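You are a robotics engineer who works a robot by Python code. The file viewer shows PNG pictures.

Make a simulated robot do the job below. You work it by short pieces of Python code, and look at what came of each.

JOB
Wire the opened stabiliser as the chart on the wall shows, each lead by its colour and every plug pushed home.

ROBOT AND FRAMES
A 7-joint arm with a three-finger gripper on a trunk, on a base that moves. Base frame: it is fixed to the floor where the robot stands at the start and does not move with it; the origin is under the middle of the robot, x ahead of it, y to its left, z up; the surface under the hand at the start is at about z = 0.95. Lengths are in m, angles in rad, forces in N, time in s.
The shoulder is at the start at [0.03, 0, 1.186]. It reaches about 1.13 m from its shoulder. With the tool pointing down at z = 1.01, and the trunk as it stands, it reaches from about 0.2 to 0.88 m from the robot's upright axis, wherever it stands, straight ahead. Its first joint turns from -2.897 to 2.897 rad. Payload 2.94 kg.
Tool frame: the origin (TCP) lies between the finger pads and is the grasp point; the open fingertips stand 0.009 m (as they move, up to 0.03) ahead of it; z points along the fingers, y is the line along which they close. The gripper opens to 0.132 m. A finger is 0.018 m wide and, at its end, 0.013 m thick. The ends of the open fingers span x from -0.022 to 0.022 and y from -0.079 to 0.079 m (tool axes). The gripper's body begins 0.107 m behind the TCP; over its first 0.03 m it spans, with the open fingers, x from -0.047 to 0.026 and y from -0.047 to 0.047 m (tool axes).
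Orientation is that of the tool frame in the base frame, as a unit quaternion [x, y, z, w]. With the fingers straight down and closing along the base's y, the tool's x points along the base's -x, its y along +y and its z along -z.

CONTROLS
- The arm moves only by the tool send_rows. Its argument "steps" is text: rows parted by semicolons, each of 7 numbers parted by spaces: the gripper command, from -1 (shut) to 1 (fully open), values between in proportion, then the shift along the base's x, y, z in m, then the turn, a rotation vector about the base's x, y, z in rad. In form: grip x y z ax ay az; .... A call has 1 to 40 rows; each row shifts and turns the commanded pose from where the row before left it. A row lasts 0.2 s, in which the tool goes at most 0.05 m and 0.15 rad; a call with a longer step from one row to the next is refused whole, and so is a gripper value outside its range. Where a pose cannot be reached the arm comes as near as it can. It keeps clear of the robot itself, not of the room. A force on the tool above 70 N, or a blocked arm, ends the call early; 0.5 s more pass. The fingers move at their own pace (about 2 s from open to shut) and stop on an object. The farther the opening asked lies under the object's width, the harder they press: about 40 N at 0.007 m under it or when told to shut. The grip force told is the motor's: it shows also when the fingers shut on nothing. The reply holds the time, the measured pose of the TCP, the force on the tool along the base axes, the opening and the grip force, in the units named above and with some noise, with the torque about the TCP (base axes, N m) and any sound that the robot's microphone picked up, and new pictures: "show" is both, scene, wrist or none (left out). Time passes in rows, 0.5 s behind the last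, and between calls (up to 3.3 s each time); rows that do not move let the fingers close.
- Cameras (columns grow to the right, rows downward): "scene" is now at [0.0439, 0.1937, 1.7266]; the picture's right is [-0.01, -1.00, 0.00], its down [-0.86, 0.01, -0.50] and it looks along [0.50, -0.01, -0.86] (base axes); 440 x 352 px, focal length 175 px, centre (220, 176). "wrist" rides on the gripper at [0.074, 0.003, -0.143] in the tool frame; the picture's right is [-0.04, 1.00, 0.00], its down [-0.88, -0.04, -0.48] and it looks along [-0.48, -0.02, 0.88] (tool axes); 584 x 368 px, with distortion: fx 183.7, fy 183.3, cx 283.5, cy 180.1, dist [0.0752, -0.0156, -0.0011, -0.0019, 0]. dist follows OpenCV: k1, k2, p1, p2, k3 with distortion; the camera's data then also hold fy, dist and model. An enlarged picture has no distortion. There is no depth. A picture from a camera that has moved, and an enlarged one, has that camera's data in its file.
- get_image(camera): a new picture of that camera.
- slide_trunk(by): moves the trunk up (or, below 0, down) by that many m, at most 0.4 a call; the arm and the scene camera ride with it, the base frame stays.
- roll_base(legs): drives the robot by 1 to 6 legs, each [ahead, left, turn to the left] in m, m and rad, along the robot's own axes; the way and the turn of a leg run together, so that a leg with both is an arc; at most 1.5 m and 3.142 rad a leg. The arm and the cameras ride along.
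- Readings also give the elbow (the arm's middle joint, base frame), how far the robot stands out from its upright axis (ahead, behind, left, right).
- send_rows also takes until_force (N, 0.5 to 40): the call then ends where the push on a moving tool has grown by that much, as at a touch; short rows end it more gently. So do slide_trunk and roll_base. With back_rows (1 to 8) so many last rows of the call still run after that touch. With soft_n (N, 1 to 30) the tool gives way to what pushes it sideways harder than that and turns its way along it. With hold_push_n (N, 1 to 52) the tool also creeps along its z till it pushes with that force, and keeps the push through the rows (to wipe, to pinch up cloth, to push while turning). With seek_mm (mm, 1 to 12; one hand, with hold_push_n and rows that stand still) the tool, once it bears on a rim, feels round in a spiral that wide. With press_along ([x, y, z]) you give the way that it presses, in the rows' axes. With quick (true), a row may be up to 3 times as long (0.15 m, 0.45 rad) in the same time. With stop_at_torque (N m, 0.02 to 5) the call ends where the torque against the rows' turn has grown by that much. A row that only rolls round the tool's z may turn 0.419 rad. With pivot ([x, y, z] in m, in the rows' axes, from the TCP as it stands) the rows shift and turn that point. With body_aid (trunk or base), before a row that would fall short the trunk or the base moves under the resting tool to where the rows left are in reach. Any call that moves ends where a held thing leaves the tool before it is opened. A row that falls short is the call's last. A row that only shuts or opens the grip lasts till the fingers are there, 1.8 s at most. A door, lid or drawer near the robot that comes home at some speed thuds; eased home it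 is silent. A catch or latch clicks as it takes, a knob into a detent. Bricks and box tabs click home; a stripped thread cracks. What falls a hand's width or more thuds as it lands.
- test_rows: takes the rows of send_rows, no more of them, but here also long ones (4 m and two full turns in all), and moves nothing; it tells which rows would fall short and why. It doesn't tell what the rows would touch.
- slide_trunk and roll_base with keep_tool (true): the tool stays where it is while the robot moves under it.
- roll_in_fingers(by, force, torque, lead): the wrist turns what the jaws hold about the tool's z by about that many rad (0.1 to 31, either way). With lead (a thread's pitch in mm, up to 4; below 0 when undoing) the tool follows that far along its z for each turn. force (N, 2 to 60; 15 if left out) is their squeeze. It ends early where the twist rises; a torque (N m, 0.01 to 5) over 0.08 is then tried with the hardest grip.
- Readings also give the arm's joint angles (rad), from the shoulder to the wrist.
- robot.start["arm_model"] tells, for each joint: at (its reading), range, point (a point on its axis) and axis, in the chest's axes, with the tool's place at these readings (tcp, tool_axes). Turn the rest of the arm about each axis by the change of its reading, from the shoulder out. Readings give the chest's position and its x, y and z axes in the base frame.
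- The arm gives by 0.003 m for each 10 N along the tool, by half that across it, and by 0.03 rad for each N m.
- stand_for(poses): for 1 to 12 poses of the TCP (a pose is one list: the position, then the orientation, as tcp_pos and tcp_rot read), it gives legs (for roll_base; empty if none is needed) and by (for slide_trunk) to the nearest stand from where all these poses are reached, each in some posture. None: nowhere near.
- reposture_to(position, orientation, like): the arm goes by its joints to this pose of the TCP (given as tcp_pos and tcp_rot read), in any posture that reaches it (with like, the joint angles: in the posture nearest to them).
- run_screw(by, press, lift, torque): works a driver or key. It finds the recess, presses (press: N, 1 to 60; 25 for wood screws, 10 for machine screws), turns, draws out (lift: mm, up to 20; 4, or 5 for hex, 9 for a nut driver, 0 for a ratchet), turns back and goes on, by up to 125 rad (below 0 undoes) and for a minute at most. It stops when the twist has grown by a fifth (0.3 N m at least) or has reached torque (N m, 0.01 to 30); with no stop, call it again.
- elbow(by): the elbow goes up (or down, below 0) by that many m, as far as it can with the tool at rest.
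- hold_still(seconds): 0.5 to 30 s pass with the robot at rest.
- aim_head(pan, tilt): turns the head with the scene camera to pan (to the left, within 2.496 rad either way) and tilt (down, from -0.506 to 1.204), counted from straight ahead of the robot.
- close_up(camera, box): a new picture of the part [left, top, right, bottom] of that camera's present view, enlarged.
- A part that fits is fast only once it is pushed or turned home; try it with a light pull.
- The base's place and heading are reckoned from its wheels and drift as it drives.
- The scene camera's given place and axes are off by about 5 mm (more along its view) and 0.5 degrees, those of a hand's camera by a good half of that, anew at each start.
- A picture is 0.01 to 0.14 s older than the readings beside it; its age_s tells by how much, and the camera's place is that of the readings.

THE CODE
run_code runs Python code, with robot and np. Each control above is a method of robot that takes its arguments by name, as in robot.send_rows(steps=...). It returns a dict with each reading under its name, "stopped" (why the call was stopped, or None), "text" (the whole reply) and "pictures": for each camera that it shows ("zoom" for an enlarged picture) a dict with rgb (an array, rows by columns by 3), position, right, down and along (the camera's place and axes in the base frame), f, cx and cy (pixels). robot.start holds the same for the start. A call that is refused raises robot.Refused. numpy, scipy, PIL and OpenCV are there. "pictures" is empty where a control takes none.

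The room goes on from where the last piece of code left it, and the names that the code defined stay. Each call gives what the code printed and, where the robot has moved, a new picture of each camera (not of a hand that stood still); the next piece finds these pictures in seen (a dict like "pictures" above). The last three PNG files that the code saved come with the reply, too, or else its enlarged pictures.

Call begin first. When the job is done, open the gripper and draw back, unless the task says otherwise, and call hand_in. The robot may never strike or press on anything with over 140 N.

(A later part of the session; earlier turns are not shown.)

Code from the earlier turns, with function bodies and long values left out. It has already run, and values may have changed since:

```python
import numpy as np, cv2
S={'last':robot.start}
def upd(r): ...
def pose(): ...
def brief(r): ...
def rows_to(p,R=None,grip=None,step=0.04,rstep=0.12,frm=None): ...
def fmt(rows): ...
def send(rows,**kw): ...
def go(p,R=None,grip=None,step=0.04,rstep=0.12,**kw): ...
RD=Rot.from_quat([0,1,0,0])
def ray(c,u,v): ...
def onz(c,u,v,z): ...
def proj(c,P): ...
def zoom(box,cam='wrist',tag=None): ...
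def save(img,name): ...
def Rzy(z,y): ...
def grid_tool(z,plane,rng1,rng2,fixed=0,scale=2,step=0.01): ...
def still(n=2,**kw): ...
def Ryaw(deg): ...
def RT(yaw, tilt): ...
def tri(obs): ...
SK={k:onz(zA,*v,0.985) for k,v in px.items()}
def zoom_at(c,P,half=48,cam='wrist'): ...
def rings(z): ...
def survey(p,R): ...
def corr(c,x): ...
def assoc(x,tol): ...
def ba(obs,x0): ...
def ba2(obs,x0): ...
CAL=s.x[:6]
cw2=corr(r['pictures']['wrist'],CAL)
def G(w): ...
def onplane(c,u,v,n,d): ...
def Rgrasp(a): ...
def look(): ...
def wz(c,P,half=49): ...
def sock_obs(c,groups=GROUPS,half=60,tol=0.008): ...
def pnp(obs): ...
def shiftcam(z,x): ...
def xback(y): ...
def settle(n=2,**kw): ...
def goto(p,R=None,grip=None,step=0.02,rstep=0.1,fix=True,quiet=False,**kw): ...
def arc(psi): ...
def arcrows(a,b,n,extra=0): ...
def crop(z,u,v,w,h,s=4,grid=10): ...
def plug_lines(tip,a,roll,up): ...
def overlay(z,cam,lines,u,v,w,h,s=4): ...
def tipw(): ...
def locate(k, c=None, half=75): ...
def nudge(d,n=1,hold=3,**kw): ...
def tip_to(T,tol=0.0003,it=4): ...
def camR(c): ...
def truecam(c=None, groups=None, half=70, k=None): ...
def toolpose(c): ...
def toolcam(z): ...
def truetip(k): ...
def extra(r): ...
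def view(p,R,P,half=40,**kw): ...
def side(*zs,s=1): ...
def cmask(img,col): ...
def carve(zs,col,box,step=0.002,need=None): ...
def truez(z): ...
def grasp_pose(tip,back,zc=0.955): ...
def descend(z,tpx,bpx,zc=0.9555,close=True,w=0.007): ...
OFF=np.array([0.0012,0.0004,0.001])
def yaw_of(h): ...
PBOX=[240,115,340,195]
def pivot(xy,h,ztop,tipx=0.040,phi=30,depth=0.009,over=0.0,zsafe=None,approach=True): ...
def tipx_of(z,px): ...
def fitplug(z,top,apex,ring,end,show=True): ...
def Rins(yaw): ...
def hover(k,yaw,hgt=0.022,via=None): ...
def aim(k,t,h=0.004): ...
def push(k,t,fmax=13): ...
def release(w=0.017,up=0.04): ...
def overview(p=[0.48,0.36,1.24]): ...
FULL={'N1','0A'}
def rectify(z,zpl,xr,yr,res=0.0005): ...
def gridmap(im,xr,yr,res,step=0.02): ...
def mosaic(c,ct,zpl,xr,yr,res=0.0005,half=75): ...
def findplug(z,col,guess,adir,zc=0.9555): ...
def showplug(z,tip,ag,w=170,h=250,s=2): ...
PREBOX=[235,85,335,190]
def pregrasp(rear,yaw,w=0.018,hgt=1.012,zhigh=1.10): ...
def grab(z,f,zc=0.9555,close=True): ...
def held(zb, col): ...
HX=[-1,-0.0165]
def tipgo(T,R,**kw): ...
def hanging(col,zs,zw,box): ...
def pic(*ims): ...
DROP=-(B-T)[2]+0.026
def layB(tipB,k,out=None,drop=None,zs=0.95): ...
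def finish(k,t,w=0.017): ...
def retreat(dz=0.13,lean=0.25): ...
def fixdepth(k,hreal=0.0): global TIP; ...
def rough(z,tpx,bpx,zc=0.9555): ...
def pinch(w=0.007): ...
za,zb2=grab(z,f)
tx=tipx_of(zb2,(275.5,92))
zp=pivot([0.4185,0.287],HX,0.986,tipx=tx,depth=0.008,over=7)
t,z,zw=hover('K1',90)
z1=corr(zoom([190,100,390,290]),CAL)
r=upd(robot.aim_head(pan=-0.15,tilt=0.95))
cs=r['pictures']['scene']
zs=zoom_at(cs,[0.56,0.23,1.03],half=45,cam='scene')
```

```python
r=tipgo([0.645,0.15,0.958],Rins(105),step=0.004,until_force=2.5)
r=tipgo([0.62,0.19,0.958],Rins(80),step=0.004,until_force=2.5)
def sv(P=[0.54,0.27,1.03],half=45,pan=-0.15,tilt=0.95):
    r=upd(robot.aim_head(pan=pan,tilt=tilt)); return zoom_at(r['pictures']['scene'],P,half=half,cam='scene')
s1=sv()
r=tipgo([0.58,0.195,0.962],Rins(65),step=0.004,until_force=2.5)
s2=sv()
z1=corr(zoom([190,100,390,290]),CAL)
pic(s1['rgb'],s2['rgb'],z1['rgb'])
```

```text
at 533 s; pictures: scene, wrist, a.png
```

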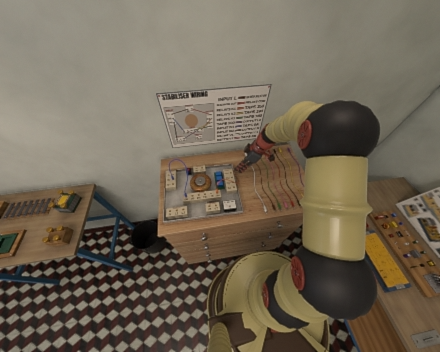

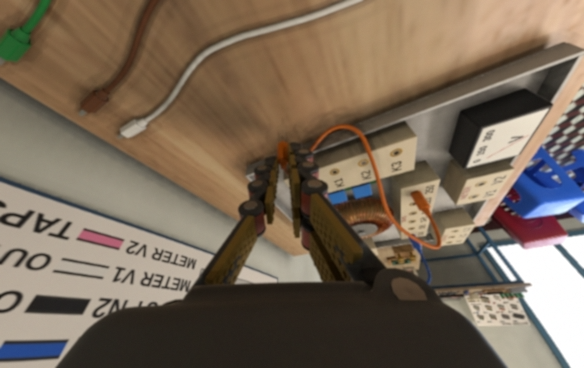

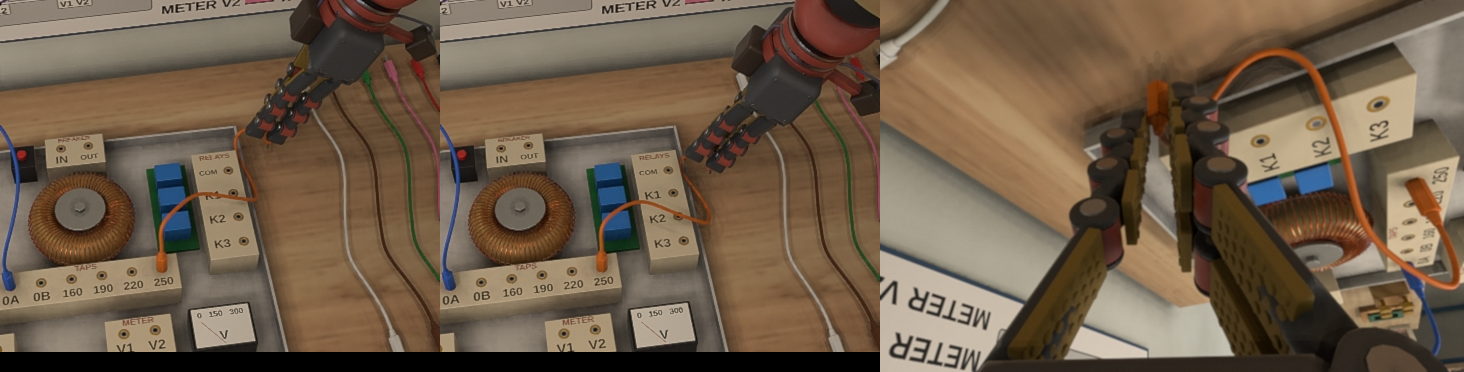

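```python
r=tipgo([0.60,0.195,1.05],Rins(80),step=0.008)
r=tipgo([0.63,0.26,1.15],Rins(90),step=0.008)
r=tipgo([0.63,0.40,1.15],Rins(90),step=0.008)
r=tipgo([0.62,0.40,1.04],Rins(90),step=0.006,until_force=3)
s1=sv()
r=tipgo([0.60,0.30,1.025],Rins(90),step=0.005,until_force=3)
r=tipgo([0.555,0.255,1.015],Rins(90),step=0.005,until_force=3)
s2=sv()
z1=corr(zoom([190,100,390,290]),CAL)
pic(s1['rgb'],s2['rgb'],z1['rgb'])
```

```text
at 561 s; pictures: scene, wrist, a.png
```

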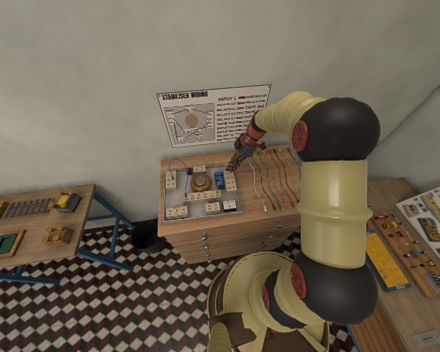

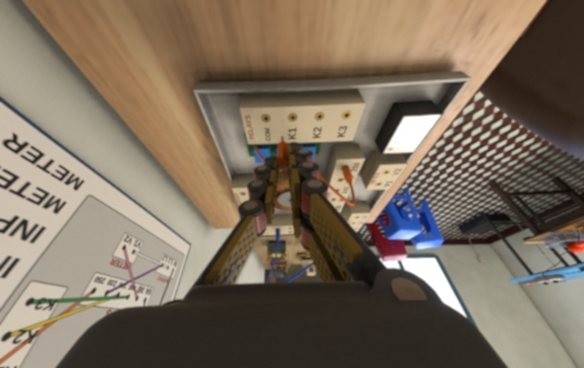

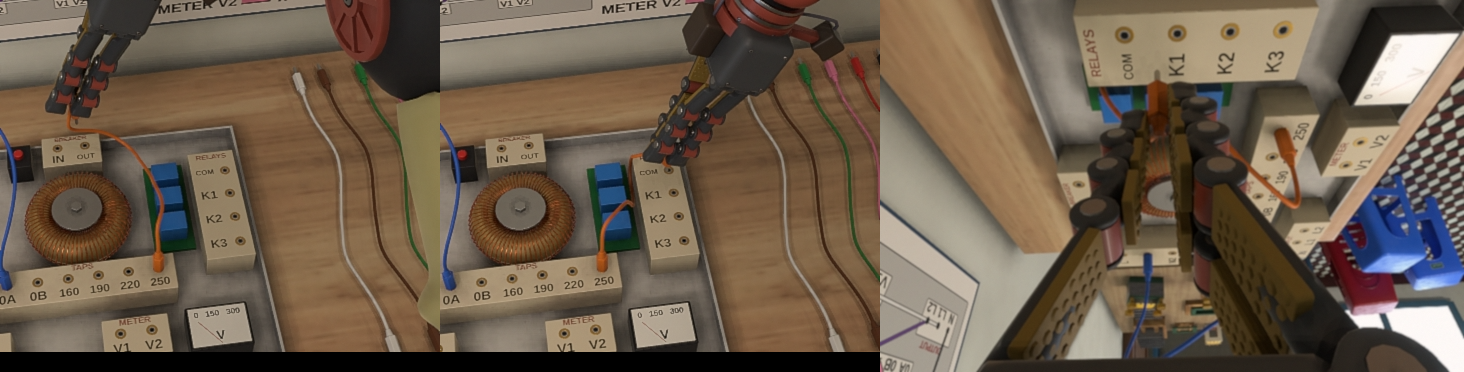

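```python
def finish(k,t,w=0.017,tries=2):
    ims=[]
    for i in range(tries):
        t=aim(k,t)
        ok,zs=push(k,t)
        if ok or len(zs)>2: break
        ims.append(crop(zs[-1],275,215,110,186,2))
        if i<tries-1:
            fixdepth(k); nudge([0,0,0.004],n=2); t=truetip(k)
    print('HOME' if ok else 'NOT HOME')
    ims+=[crop(z,275,215,110,186,2) for z in zs[-2:]]
    if ok:
        z=release(w); ims.append(crop(z,258,170,110,186,2)); FULL.add(k)
    return ok,ims
tipgo(SK['K1']+[0,0,0.018],Rins(90),step=0.005,until_force=3); t=truetip('K1')
ok,ims=finish('K1',t)
if ok and retreat(0.10,0.3):
    ims.append(sv()['rgb'])
pic(*ims)
```

```text
true tip 4 [ 2.06 -0.59 19.09] axis [ 0.005 -0.003 -1.   ]
  true tip 3 [-0.2  -0.84  4.25] axis [ 0.005 -0.003 -1.   ]
  true tip 4 [-0.05 -0.09  3.75] axis [ 0.007 -0.003 -1.   ]
  depth 5.8 [-0.26, 0.86, 2.84] None
  depth 7.6 [-1.03, -0.27, 5.96] []
  depth 11.8 [-0.3, -0.39, 8.12] []
  depth 13.5 [0.27, -0.19, 7.62] ['heard: snap']
  depth 13.7 [0.3, 1.18, 13.63] []
HOME
t 578.8 pos [0.5419, 0.2454, 1.077] rot [-0.692, 0.695, 0.143, 0.133] F [-0.2, 0.3, 0.0] T [0.02, 0.02, -0.01] w 0.0172 ff 0.0 stop None
[]
retreat None [0.5425, 0.2167, 1.176] []
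at 585 s; pictures: scene, wrist, a.png
```

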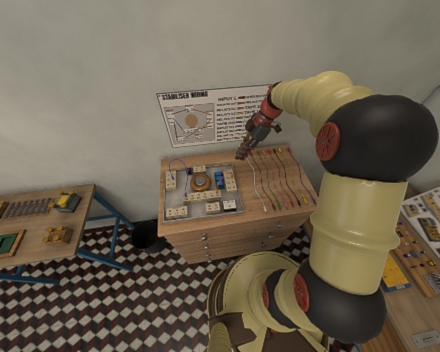

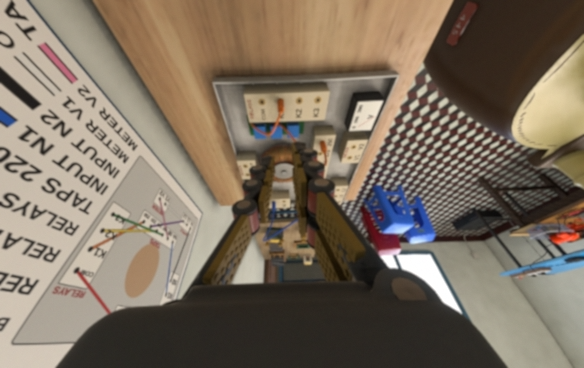

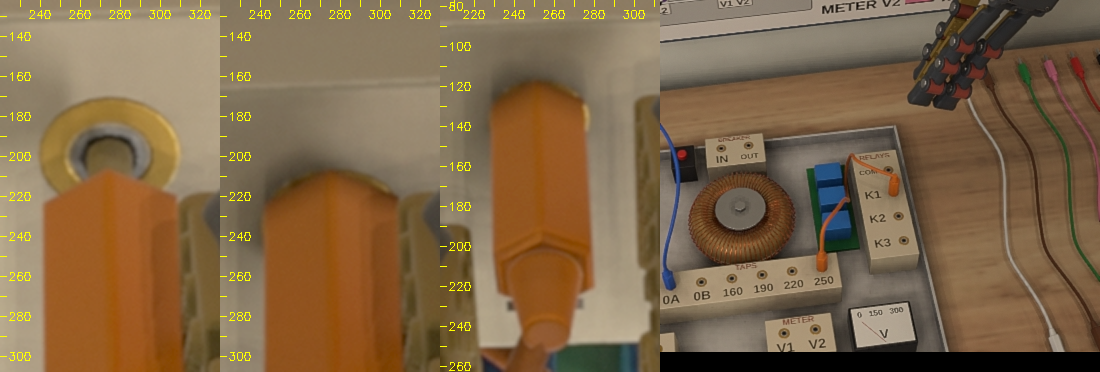

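```python
NEAR={k:onz(cw2,*v,0.9555) for k,v in dict(purple=(93,97),yellow=(130,100),black=(162,96),red=(190,96),pink=(217,97),green=(245,95),brown=(267,92),white=(303,91)).items()}
for k,v in NEAR.items(): print(k,v.round(4))
goto([0.48,0.10,1.18],RT(30,0),fix=False,quiet=True,step=0.03)
z=pregrasp(NEAR['black']+[0.013,0,0],0,w=0.017)
f=findplug(z,'black',NEAR['black'],[-1,0])
pic(showplug(z,f[0],f[1],w=300,h=300,s=2) if f else z['rgb'])
```

```text
purple [ 0.3628 -0.1367  0.9555]
yellow [ 0.3663 -0.0959  0.9555]
black [ 0.3622 -0.0566  0.9555]
red [ 0.3626 -0.0233  0.9555]
pink [0.3642 0.0091 0.9555]
green [0.3627 0.0438 0.9555]
brown [0.3602 0.0713 0.9555]
white [0.3608 0.1154 0.9555]
body [ 0.3635 -0.0568] len 25.4 wid 9.2 yaw -0.5
at 593 s; pictures: scene, wrist, a.png
```

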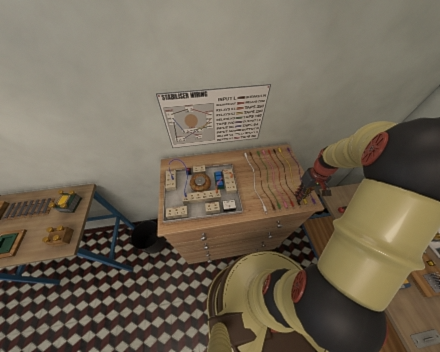

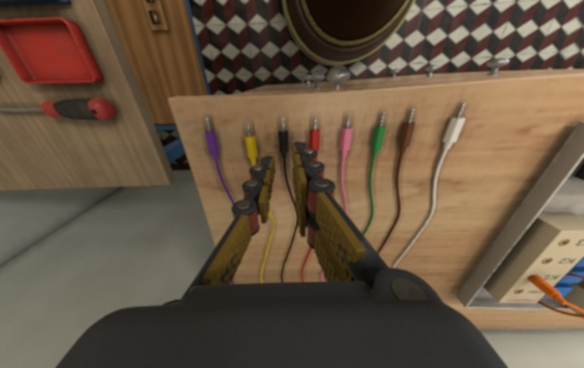

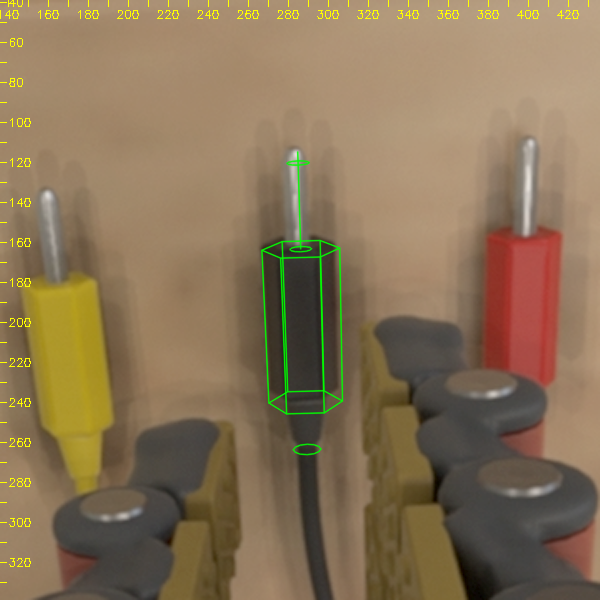

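```python
za,zb2=descend(z,(283,112),(289,263))
def liftlead():
    p,R=pose(); y=p[1]
    for q in ([0.40,y,1.07],[0.47,y,1.17],[0.58,y,1.27],[0.61,y,1.33],[0.61,y,1.385]):
        goto(q,RD,step=0.012,fix=False,quiet=True)
def tolane(y=0.178):
    goto([0.59,y,1.385],RD,step=0.008,fix=False,quiet=True); upd(robot.hold_still(seconds=2))
    goto([0.59,y,1.33],RD,step=0.008,fix=False,quiet=True)
    goto([0.56,y,1.29],RD,step=0.006,fix=False,quiet=True)
    goto([0.47,y+0.03,1.16],RT(0,-10),step=0.01,fix=False,quiet=True)
ims=[crop(za,280,190,200,260,2)]
if zb2:
    ims.append(crop(zb2,280,190,200,260,2))
    liftlead(); tolane(); ims.append(sv([0.56,0.12,1.05],60)['rgb'])
pic(*ims)
```

```text
len 0.0465 d [ 0.0008  0.0003 -0.0333] rv [ 0.004 -0.002  0.001]
touch True [0.3773, -0.0562, 0.9788]
t 601.2 pos [0.3778, -0.0566, 0.9984] rot [0.0, 1.0, -0.001, 0.003] F [-1.2, 0.3, -0.1] T [-0.02, -0.03, 0.01] w 0.0118 ff 19.8 stop None
at 633 s; pictures: scene, wrist, a.png
```

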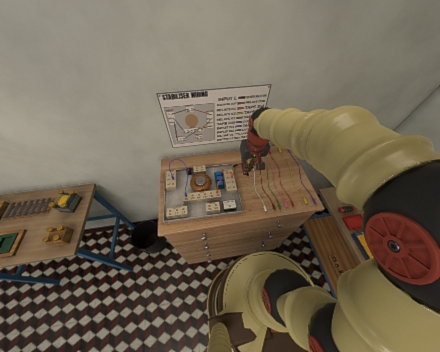

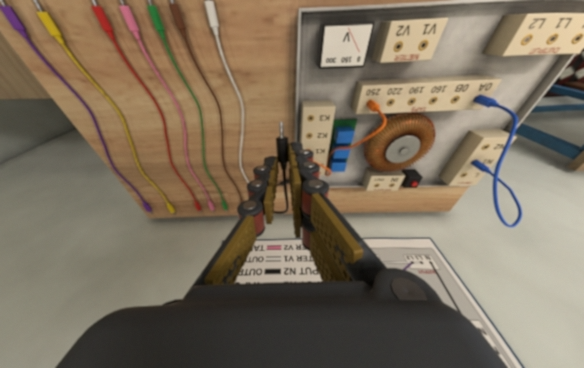

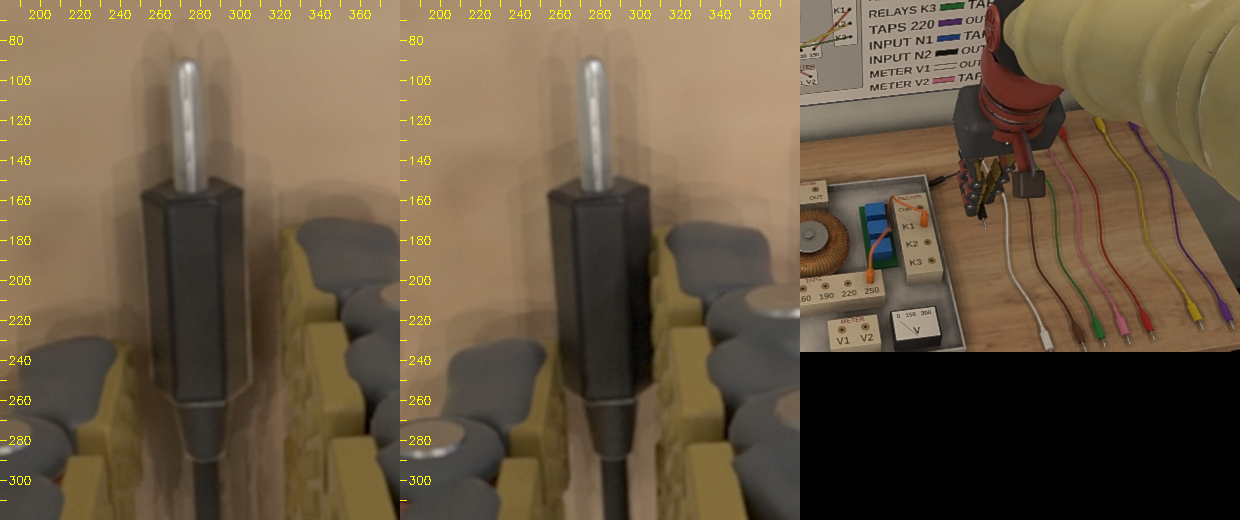

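```python
tx=tipx_of(zb2,(275.5,88)); print(tx)
zp=pivot([0.4185,0.283],HX,0.986,tipx=tx,depth=0.008,over=5)
pic(crop(zp,258,170,110,200))
```

```text
0.04131327465733535
end of arc [2.2, -0.72, 0.39] 0.0118 20.1
t 646.9 pos [0.4137, 0.2843, 1.0694] rot [-0.008, 0.966, 0.001, 0.258] F [0.1, -0.5, -0.9] T [0.01, -0.01, -0.01] w 0.0118 ff 19.7 stop None
at 647 s; pictures: scene, wrist, a.png
```

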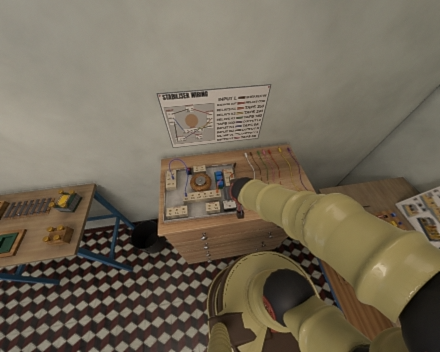

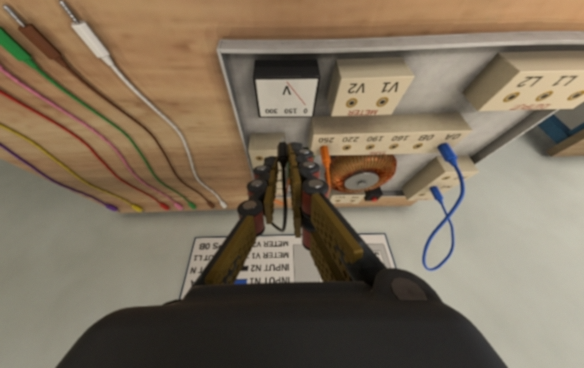

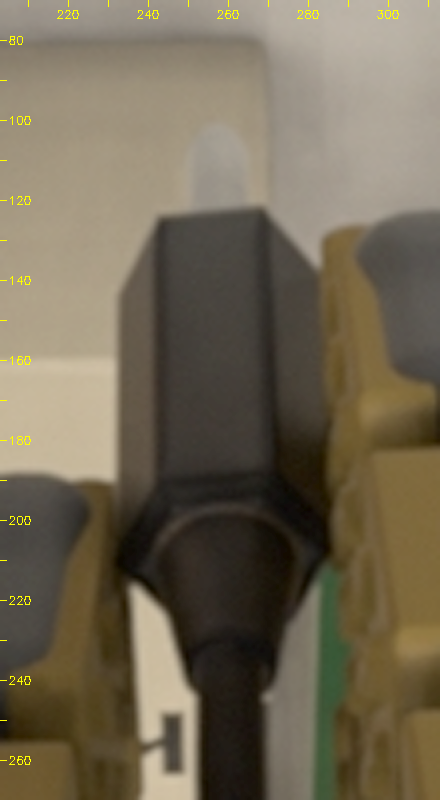

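```python
TIP,a=fitplug(zp,(257.5,100.5),(256,123-2.3),(259.5,211),(260.5,238))
def hang(via=True):
    tipgo([0.50,0.23,1.14],Rins(0))
    tipgo([0.56,0.20,1.22],Rins(-10))
    tipgo([0.58,0.20,1.31],Rins(-20))
hang()
tipgo([0.42,0.24,1.33],Rins(-80),step=0.008)
h=np.array([0.3,0.954,0]); yw=yaw_of(h); tb=np.array([0.394,0.414,0.953])
T=tb+h*0.045+[0,0,DROP]
tipgo(T+[0,0,0.11],Rins(yw),step=0.008); upd(robot.hold_still(seconds=2))
c=look(); r=upd(robot.aim_head(pan=0.0,tilt=1.0)); cs=r['pictures']['scene']
Bg=tb+[0,0,0.11+0.026]
zs=zoom_at(cs,Bg,half=37,cam='scene'); zw=wz(c,Bg,49)
print(proj(zs,Bg),proj(zw,Bg))
pic(crop(zs,220,176,440,352,1,grid=25),crop(zw,292,176,584,352,1,grid=25))
```

```text
pinch [ 7.8 -0.9 24.6] alpha [18.1 -0.5] tip [18.4 -1.2 56.9] res [-0.   0.8 -1.3  0.2  0.4 -0.1  0.3  0.2 -0. ]
[[218.33814895 175.1496622 ]] [[293.70783538 182.65230901]]
at 671 s; pictures: scene, wrist, a.png
```

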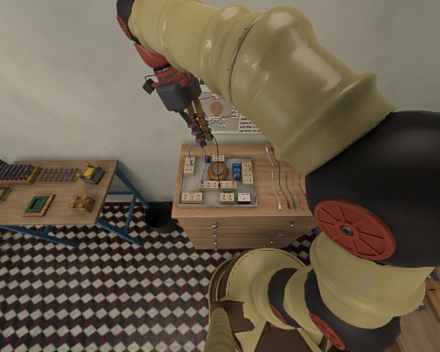

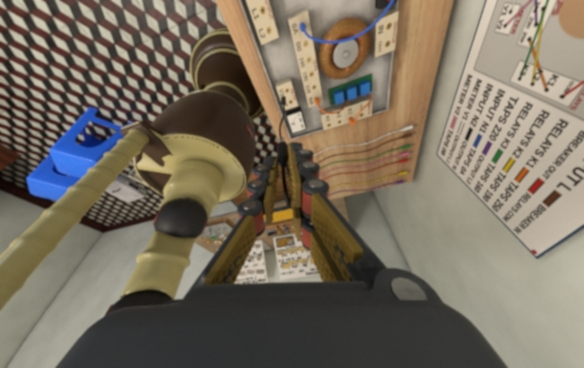

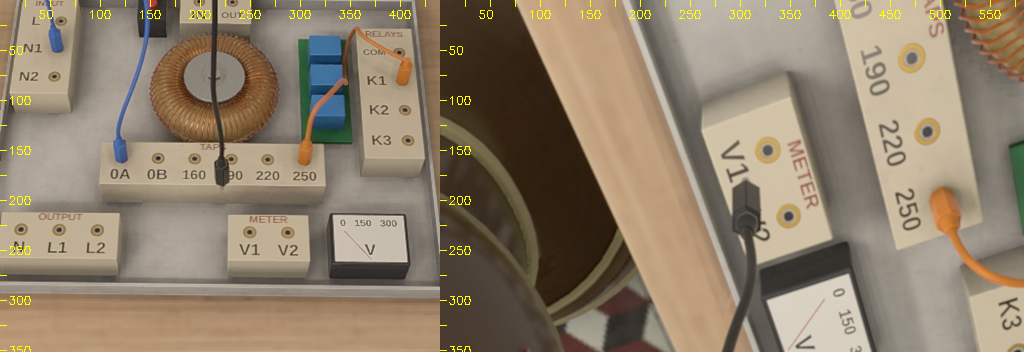

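```python
B=tri([(zs,(222,172)),(zw,(306,204))])-OFF; print(B,B-Bg)
T=T-(B-Bg); R=Rins(yw)
tipgo(T+[0,0,0.05],R,step=0.006); upd(robot.hold_still(seconds=1))
tipgo(T+[0,0,0.004],R,step=0.004)
tipgo(T+h*0.015+[0,0,-0.008],R,step=0.003)
tipgo(T+h*0.065+[0,0,-0.045],R,step=0.005)
z1=corr(zoom([200,10,370,170]),CAL)
tipgo([0.44,0.60,1.08],Rins(-105),step=0.006)
tipgo([0.44,0.61,1.02],Rins(-100),step=0.006,until_force=3)
s1=sv([0.43,0.50,1.0],45,0.0,1.0)
tipgo(SK['N']+[0,0,0.022],Rins(-90),step=0.005,until_force=3); t=truetip('N')
z=corr(zoom(PBOX),CAL); s2=sv([0.43,0.50,1.0],45,0.0,1.0)
pic(z1['rgb'],s1['rgb'],crop(z,258,170,110,186,2),s2['rgb'])
```

```text
[0.39396764 0.40920047 1.09293261] [-3.23604869e-05 -4.79952807e-03  3.93260553e-03]
  true tip 2 [ 1.44 -1.18 21.89] axis [-0.001  0.001 -1.   ]
at 697 s; pictures: scene, wrist, a.png
```

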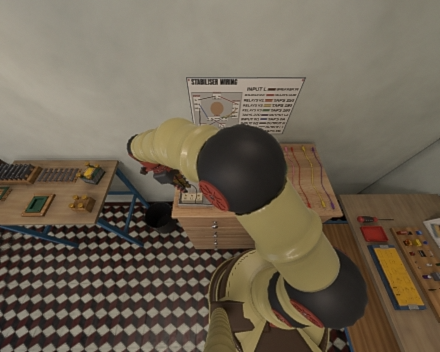

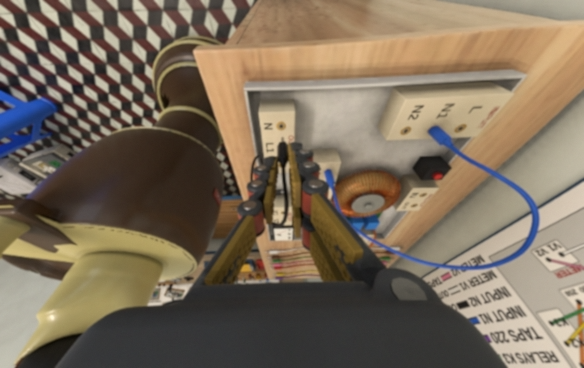

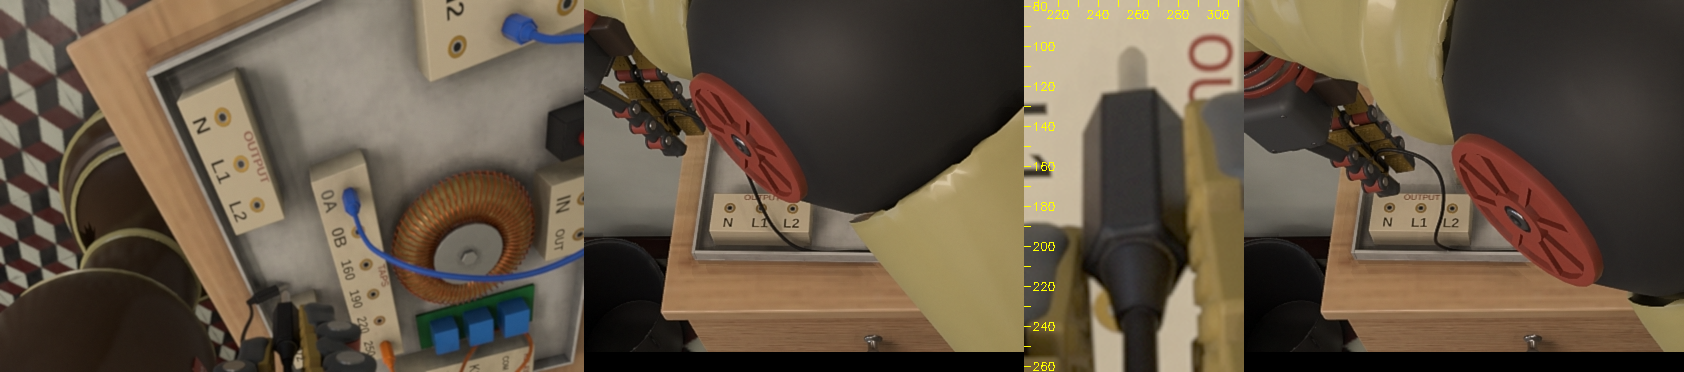

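```python
ok,ims=finish('N',t)
if ok and retreat(0.14,0.3):
    goto([0.42,0.55,1.22],RT(-20,0),fix=False,quiet=True,step=0.02)
    va=view([0.44,0.46,1.20],RT(0,10),[0.40,0.46,0.97],60); ims.append(va['rgb'])
    vb=view([0.42,0.46,1.18],RT(70,10),[0.40,0.46,0.97],60); ims.append(vb['rgb'])
pic(*ims)
```

```text
depth 3.3 [-0.61, 0.55, 2.43] None
  depth 7.5 [-0.67, -1.64, 5.13] []
  depth 8.4 [-1.58, -0.45, 8.99] []
  depth 11.3 [-1.12, 0.08, 7.51] ['heard: snap']
  depth 13.1 [-1.7, -1.52, 9.45] []
  depth 13.1 [-1.84, -3.02, 14.71] []
HOME
t 713.6 pos [0.4044, 0.5631, 1.0767] rot [0.698, 0.698, -0.108, 0.116] F [0.2, 0.3, 0.0] T [0.01, -0.01, 0.0] w 0.0173 ff 0.0 stop None
[]
retreat None [0.4037, 0.6046, 1.2172] []
at 730 s; pictures: scene, wrist, a.png
```

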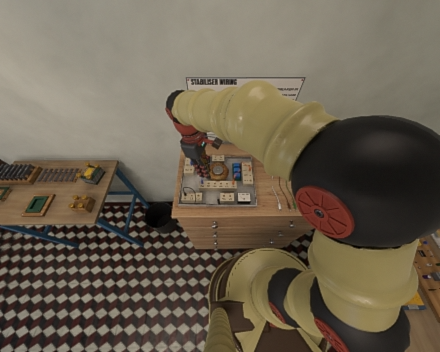

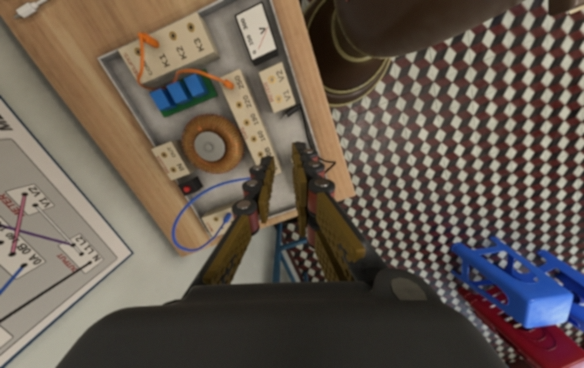

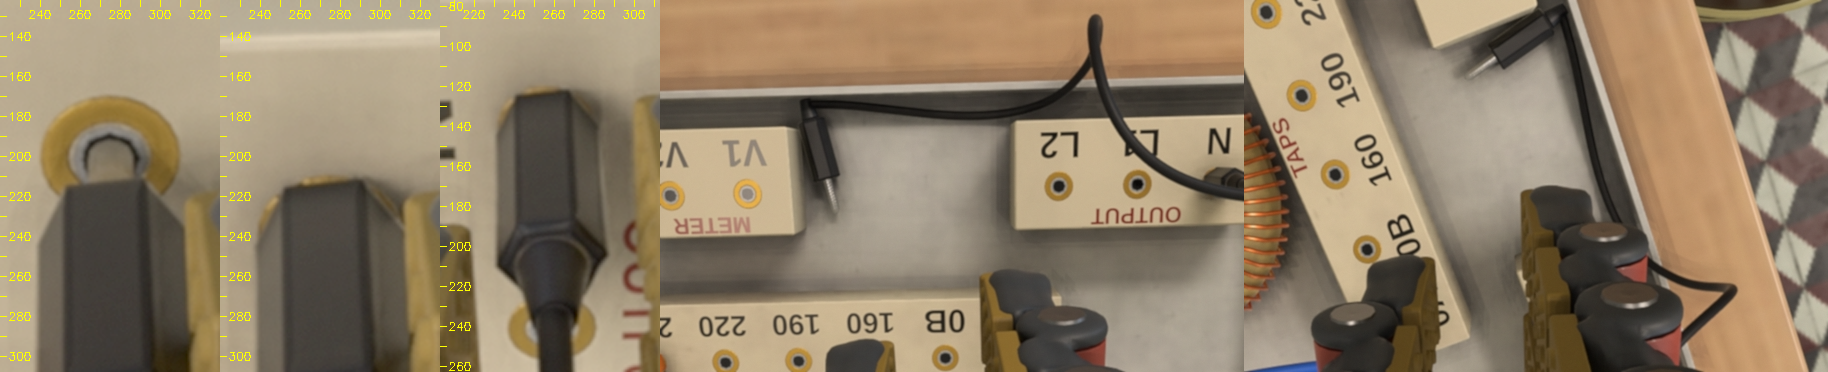

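```python
Pg=[0.37,0.48,0.99]
vc=view([0.40,0.47,1.15],RT(0,-12),Pg,70)
vd=view([0.43,0.53,1.17],RT(-50,0),Pg,70)
pts=carve([va,vc,vd],'black',[(0.32,0.42),(0.42,0.58),(0.955,1.12)],0.0015)
print(len(pts))
for z_ in np.arange(0.958,1.11,0.008):
    m=(abs(pts[:,2]-z_)<0.002)&(pts[:,1]<0.545)
    if m.any(): print(round(z_,3),pts[m].mean(0).round(4),pts[m].std(0).round(4))
pic(side(vc,vd))
```

```text
1766
0.958 [0.373  0.4771 0.958 ] [0.0021 0.0272 0.0012]
0.966 [0.3722 0.4905 0.9662] [0.0023 0.0239 0.0007]
0.974 [0.3692 0.5062 0.9742] [0.0028 0.0038 0.0012]
0.982 [0.3734 0.5097 0.982 ] [0.0154 0.0068 0.0012]
0.99 [0.3783 0.5085 0.9904] [0.021  0.0059 0.0007]
0.998 [0.3645 0.513  0.9985] [0.0124 0.0038 0.0012]
1.006 [0.3641 0.5082 1.0059] [0.0108 0.008  0.0012]
1.014 [0.3669 0.5034 1.0144] [0.0125 0.0071 0.0007]
1.022 [0.362  0.5055 1.0228] [0.0117 0.0088 0.0012]
1.03 [0.3644 0.5029 1.0296] [0.0117 0.0081 0.0011]
1.038 [0.3584 0.5108 1.0384] [0.0086 0.0063 0.0007]
1.046 [0.3727 0.5085 1.0466] [0.0184 0.0081 0.0012]
1.054 [0.3711 0.5042 1.054 ] [0.0117 0.0068 0.0012]
1.062 [0.3794 0.513  1.0622] [0.0134 0.0128 0.0007]
1.07 [0.3884 0.5151 1.0704] [0.0073 0.007  0.0013]
1.078 [0.3833 0.5105 1.078 ] [0.0028 0.0021 0.0012]
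1.086 [0.389  0.5175 1.087 ] [0. 0. 0.]
1.11 [0.38   0.5205 1.1095] [0. 0. 0.]
at 736 s; pictures: scene, wrist, a.png
```

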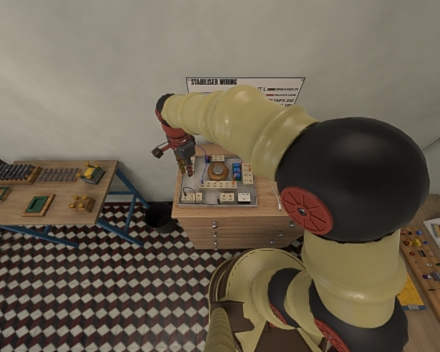

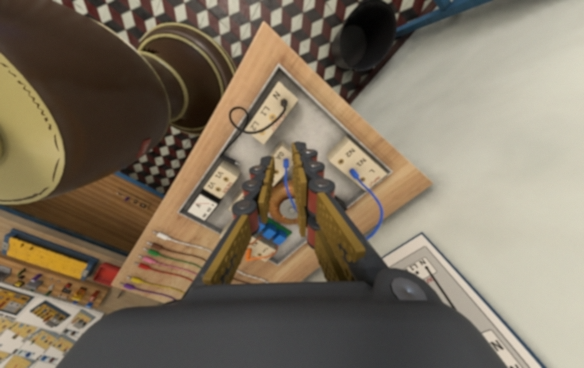

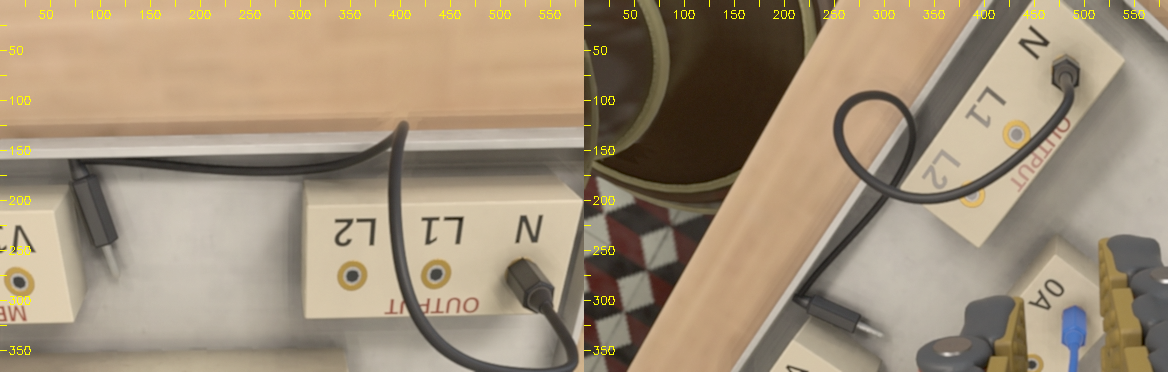

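```python
for z_ in np.arange(0.975,1.07,0.009):
    m=(abs(pts[:,2]-z_)<0.002)&(pts[:,0]<0.368)
    if m.any(): print(round(z_,3),pts[m].mean(0).round(4),pts[m].std(0).round(4))
m=(abs(pts[:,2]-1.003)<0.004)&(pts[:,0]<0.366); C=pts[m].mean(0); print(C)
Rc_=RT(0,-35); pc_=C-Rc_.apply([0,0,0.017])
goto(pc_+[-0.06,0,0.12],Rc_,grip=G(0.036),fix=False,quiet=True)
goto(pc_+[-0.04,0,0.03],Rc_,fix=False,quiet=True,step=0.008)
r=goto(pc_,Rc_,fix=False,step=0.004,until_force=3)
z1=corr(zoom([215,100,365,230]),CAL)
print(proj(z1,C))
pic(side(z1))
```

```text
0.975 [0.3651 0.5093 0.9752] [0.0012 0.0012 0.0007]
0.984 [0.3616 0.5122 0.9842] [0.001  0.0008 0.0007]
0.993 [0.36   0.514  0.9933] [0.0013 0.0007 0.0007]
1.002 [0.3589 0.5141 1.0021] [0.0041 0.0007 0.0007]
1.011 [0.3536 0.5127 1.0114] [0.0007 0.0006 0.0007]
1.02 [0.3524 0.5106 1.0201] [0.0007 0.0007 0.0007]
1.029 [0.3523 0.5092 1.0292] [0.0008 0.0007 0.0007]
1.038 [0.3541 0.5078 1.0382] [0.001  0.0007 0.0008]
1.047 [0.358  0.5061 1.0472] [0.0015 0.0007 0.0007]
1.056 [0.3638 0.5055 1.0562] [0.002  0.     0.0007]
[0.3575     0.51391071 1.00235714]
t 745.7 pos [0.3469, 0.5164, 1.0177] rot [-0.001, 0.954, -0.001, 0.3] F [-0.3, 0.1, 0.2] T [0.0, -0.01, -0.02] w 0.0363 ff 0.1 stop None
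[[265.85421513 190.72178061]]
at 746 s; pictures: scene, wrist, a.png
```

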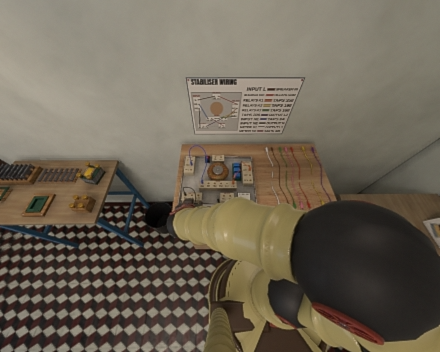

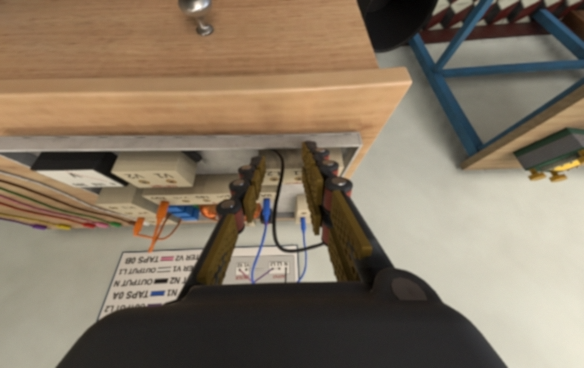

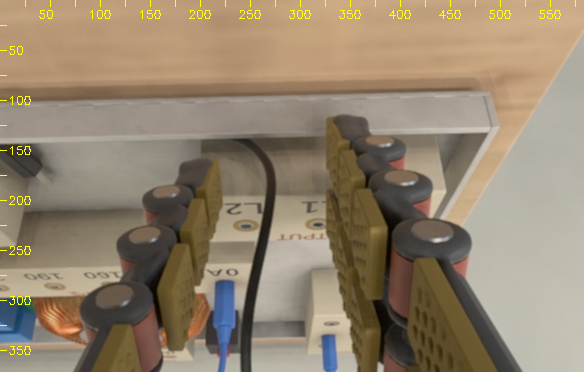

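```python
nudge(Rc_.apply([0.0065,0,0]),n=3)
r=send([[G(0.0),0,0,0,0,0,0]]*3); brief(r)
z1=corr(zoom([215,100,365,230]),CAL)
p,R=pose()
r=goto(p+[0.005,-0.02,0.06],Rc_,step=0.005,until_force=3,fix=False)
r=goto(p+[0.04,-0.055,0.135],RT(0,-25),step=0.005,until_force=3,fix=False)
upd(robot.hold_still(seconds=1.5))
z2=corr(zoom([190,30,390,230]),CAL)
pic(z1['rgb'],z2['rgb'])
```

```text
t 748.8 pos [0.3433, 0.5162, 1.0142] rot [-0.002, 0.954, -0.002, 0.299] F [0.2, 0.2, -0.1] T [0.01, 0.01, -0.01] w 0.0006 ff 40.1 stop None
t 752.3 pos [0.3472, 0.4964, 1.0728] rot [-0.002, 0.954, -0.002, 0.299] F [0.5, 0.4, -0.5] T [-0.02, 0.0, 0.01] w 0.0006 ff 40.5 stop None
t 755.4 pos [0.3678, 0.4772, 1.1147] rot [0.002, 0.968, -0.001, 0.253] F [0.1, 0.8, -1.7] T [-0.04, 0.03, 0.02] w 0.0006 ff 39.7 stop stopped in row 13: the force on the tool changed by as much as was asked; the commanded pose now lies on the row's line, as far along as the tool got
at 757 s; pictures: scene, wrist, a.png
```

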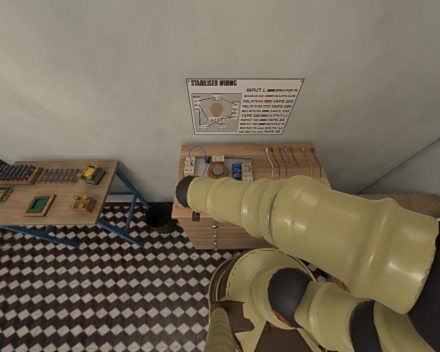

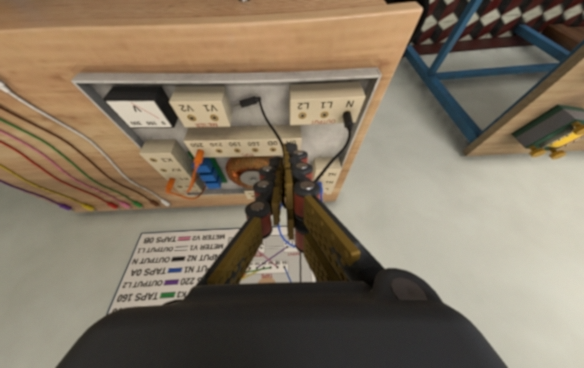

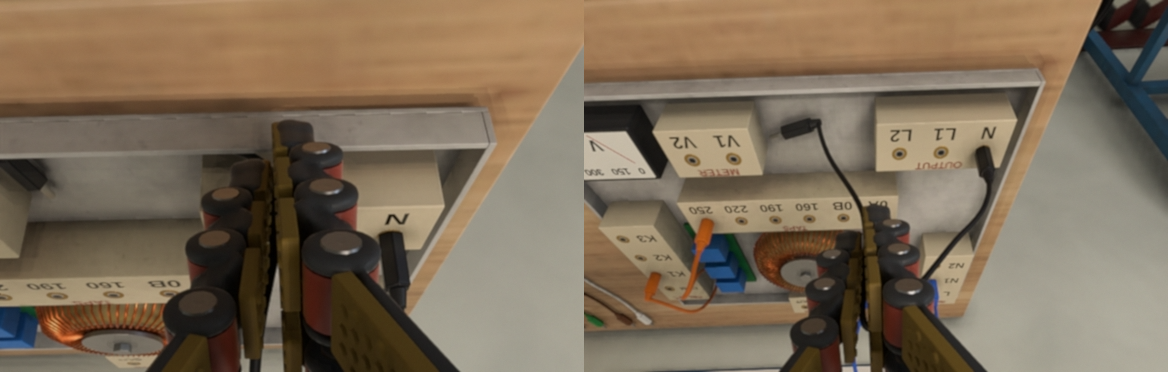

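```python
rough(z2,(186,136),(234,124),0.958)
p,R=pose(); pin_=p+R.apply([-0.0065,0,0.017]); print(pin_)
Rq=RT(-15,-30)
r=goto(np.array([0.375,0.50,1.08])-Rq.apply([-0.0065,0,0.017]),Rq,step=0.005,fix=False)
z1=corr(zoom([190,30,390,230]),CAL)
r=goto(np.array([0.365,0.535,1.035])-Rq.apply([-0.0065,0,0.017]),Rq,step=0.005,until_force=3,fix=False)
z2=corr(zoom([140,30,390,230]),CAL)
pic(z1['rgb'],z2['rgb'])
```

```text
tip [0.4067 0.4037 0.958 ] len 0.04 yaw 102.1
[0.38136766 0.47671738 1.10271281]
t 759.2 pos [0.3612, 0.5028, 1.093] rot [0.127, 0.958, -0.036, 0.256] F [0.6, -1.2, 0.8] T [0.0, -0.01, 0.01] w 0.0006 ff 40.2 stop None
t 762.5 pos [0.3525, 0.539, 1.046] rot [0.127, 0.957, -0.032, 0.26] F [0.3, -0.4, 0.2] T [-0.01, -0.02, -0.01] w 0.0004 ff 39.8 stop None
at 763 s; pictures: scene, wrist, a.png
```

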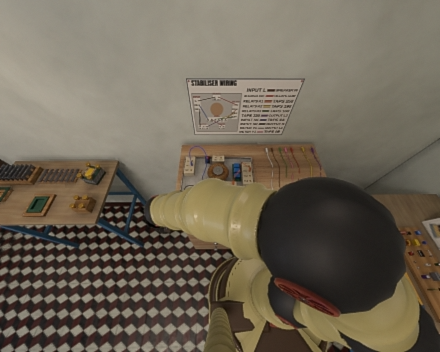

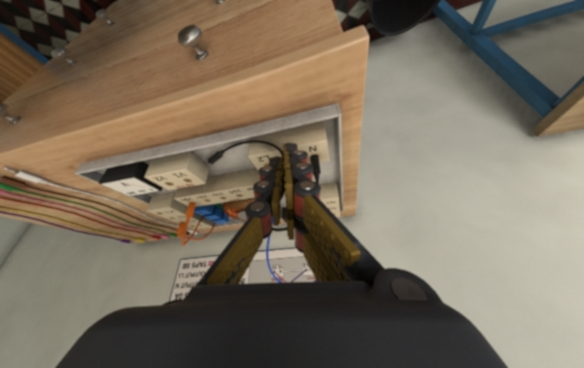

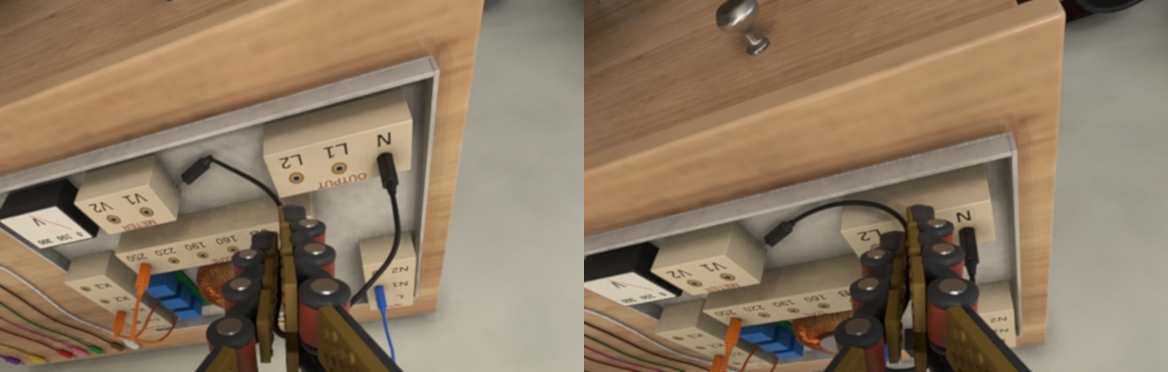

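```python
r=send([[G(0.03),0,0,0,0,0,0]]*2)
p,R=pose()
r=goto(p+R.apply([0,0,-0.08])+[-0.01,0,0],R,step=0.006,until_force=3,fix=False)
goto([0.33,0.52,1.20],RT(0,-10),fix=False,quiet=True)
vb=view([0.40,0.46,1.17],RT(100,0),[0.40,0.45,0.96],49)
pic(side(vb))
```

```text
t 768.2 pos [0.3007, 0.5505, 1.1157] rot [0.127, 0.957, -0.033, 0.258] F [-0.1, 0.4, 0.1] T [0.02, -0.02, -0.01] w 0.0298 ff 0.0 stop None
at 775 s; pictures: scene, wrist, a.png
```

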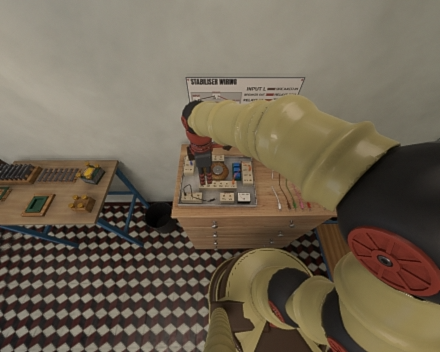

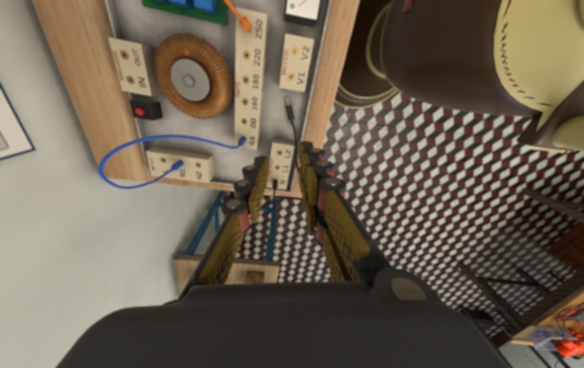

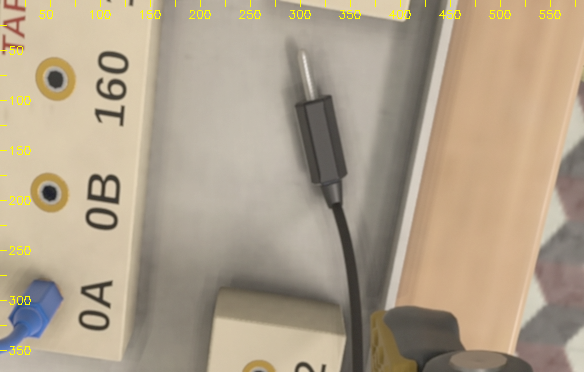

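```python
rear,yw,ag=rough(vb,(304,51),(336,205),0.9585); print(rear)
cen=rear+ag*0.012
R=RT(yw-90,0); pt=cen-R.apply([0.0065,-0.0009,0]); print(pt)
goto([pt[0],pt[1],1.12],R,grip=G(0.004),fix=False,quiet=True)
goto([pt[0],pt[1],1.03],R,fix=False,quiet=True,step=0.008)
z1=corr(zoom(PREBOX),CAL)
pc,Rc=toolpose(z1); f=findplug(z1,'black',cen,ag,0.9585); print(pc)
pic(side(z1))
```

```text
tip [0.4019 0.4133 0.9585] len 0.045 yaw 111.1
[0.38825192 0.44874929 0.9585    ]
[0.39831334 0.44073506 0.9585    ]
body [0.4187 0.4332] len 15.5 wid 12.8 yaw 176.7
[0.39886942 0.44140924 1.02811532]
at 781 s; pictures: scene, wrist, a.png
```

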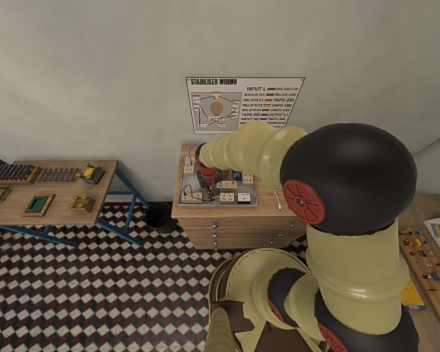

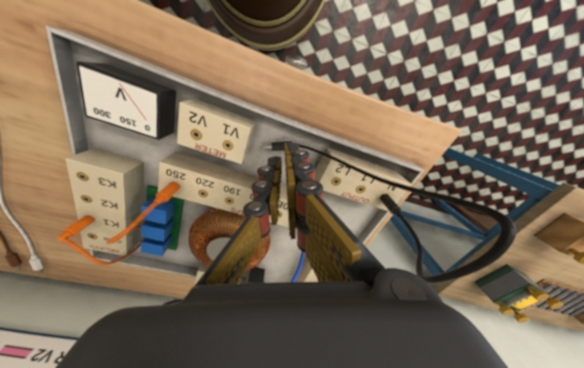

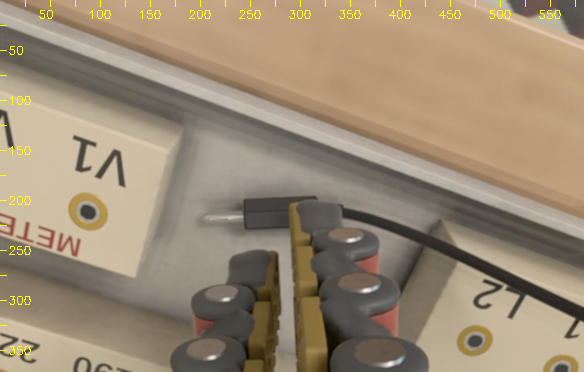

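```python
print(Rc.inv().apply(onz(z1,281,212,0.9585)-pc))
r=send([[S['grip'],0,0,-0.005,0,0,0]]*5+[[S['grip'],0,0,-0.001,0,0,0]]*15,until_force=2.5); brief(r)
if r['stopped'] and 0.989<r['tcp_pos'][2]<0.996:
    r=nudge([0,0,-0.001]); print(r['mean force'])
    r=send([[S['grip'],0.013/8,-0.004/8,0,0,0,np.radians(-12)/8]]*8,until_force=8); r=still(3); print(r['mean force'])
    nudge([0,0,0.03],n=5)
    p,R=pose(); goto([p[0],p[1],1.13],R,fix=False,quiet=True)
    vb=view([0.405,0.45,1.13],RT(97,0),[0.405,0.44,0.96],49,grip=G(0.02))
    pic(side(vb))
```

```text
[ 0.00566926 -0.0025357   0.06961048]
t 784.9 pos [0.3977, 0.4418, 0.9966] rot [-0.182, 0.983, -0.003, 0.003] F [-0.4, -0.3, 1.0] T [-0.03, 0.02, -0.03] w 0.0034 ff 0.1 stop stopped in row 15: the force on the tool changed by as much as was asked; the commanded pose now lies on the row's line, as far along as the tool got
at 785 s; pictures: scene, wrist
```

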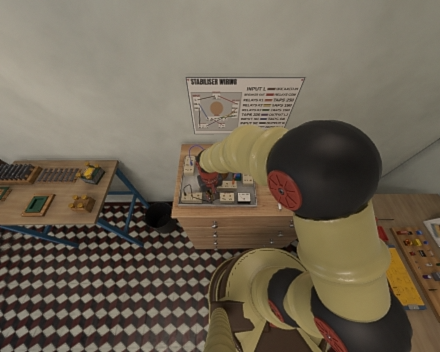

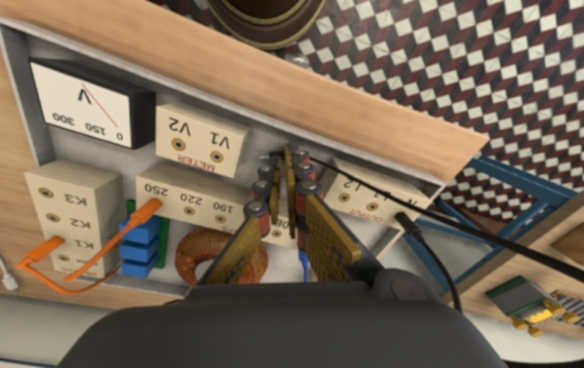

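```python
print(tri([(vb,(304,51)),(z1,(203,218))]), tri([(vb,(313,100)),(z1,(247,213))]))
r=still(3); print(r['mean force'],r['tcp_pos'])
z2=corr(zoom(PBOX),CAL); pic(side(z2))
```

```text
[0.40221946 0.41302485 0.96611661] [0.39753631 0.42596913 0.96200329]
[0.02, 0.03, -0.31] [0.3978, 0.4418, 0.9967]
at 786 s; pictures: scene, wrist, a.png
```

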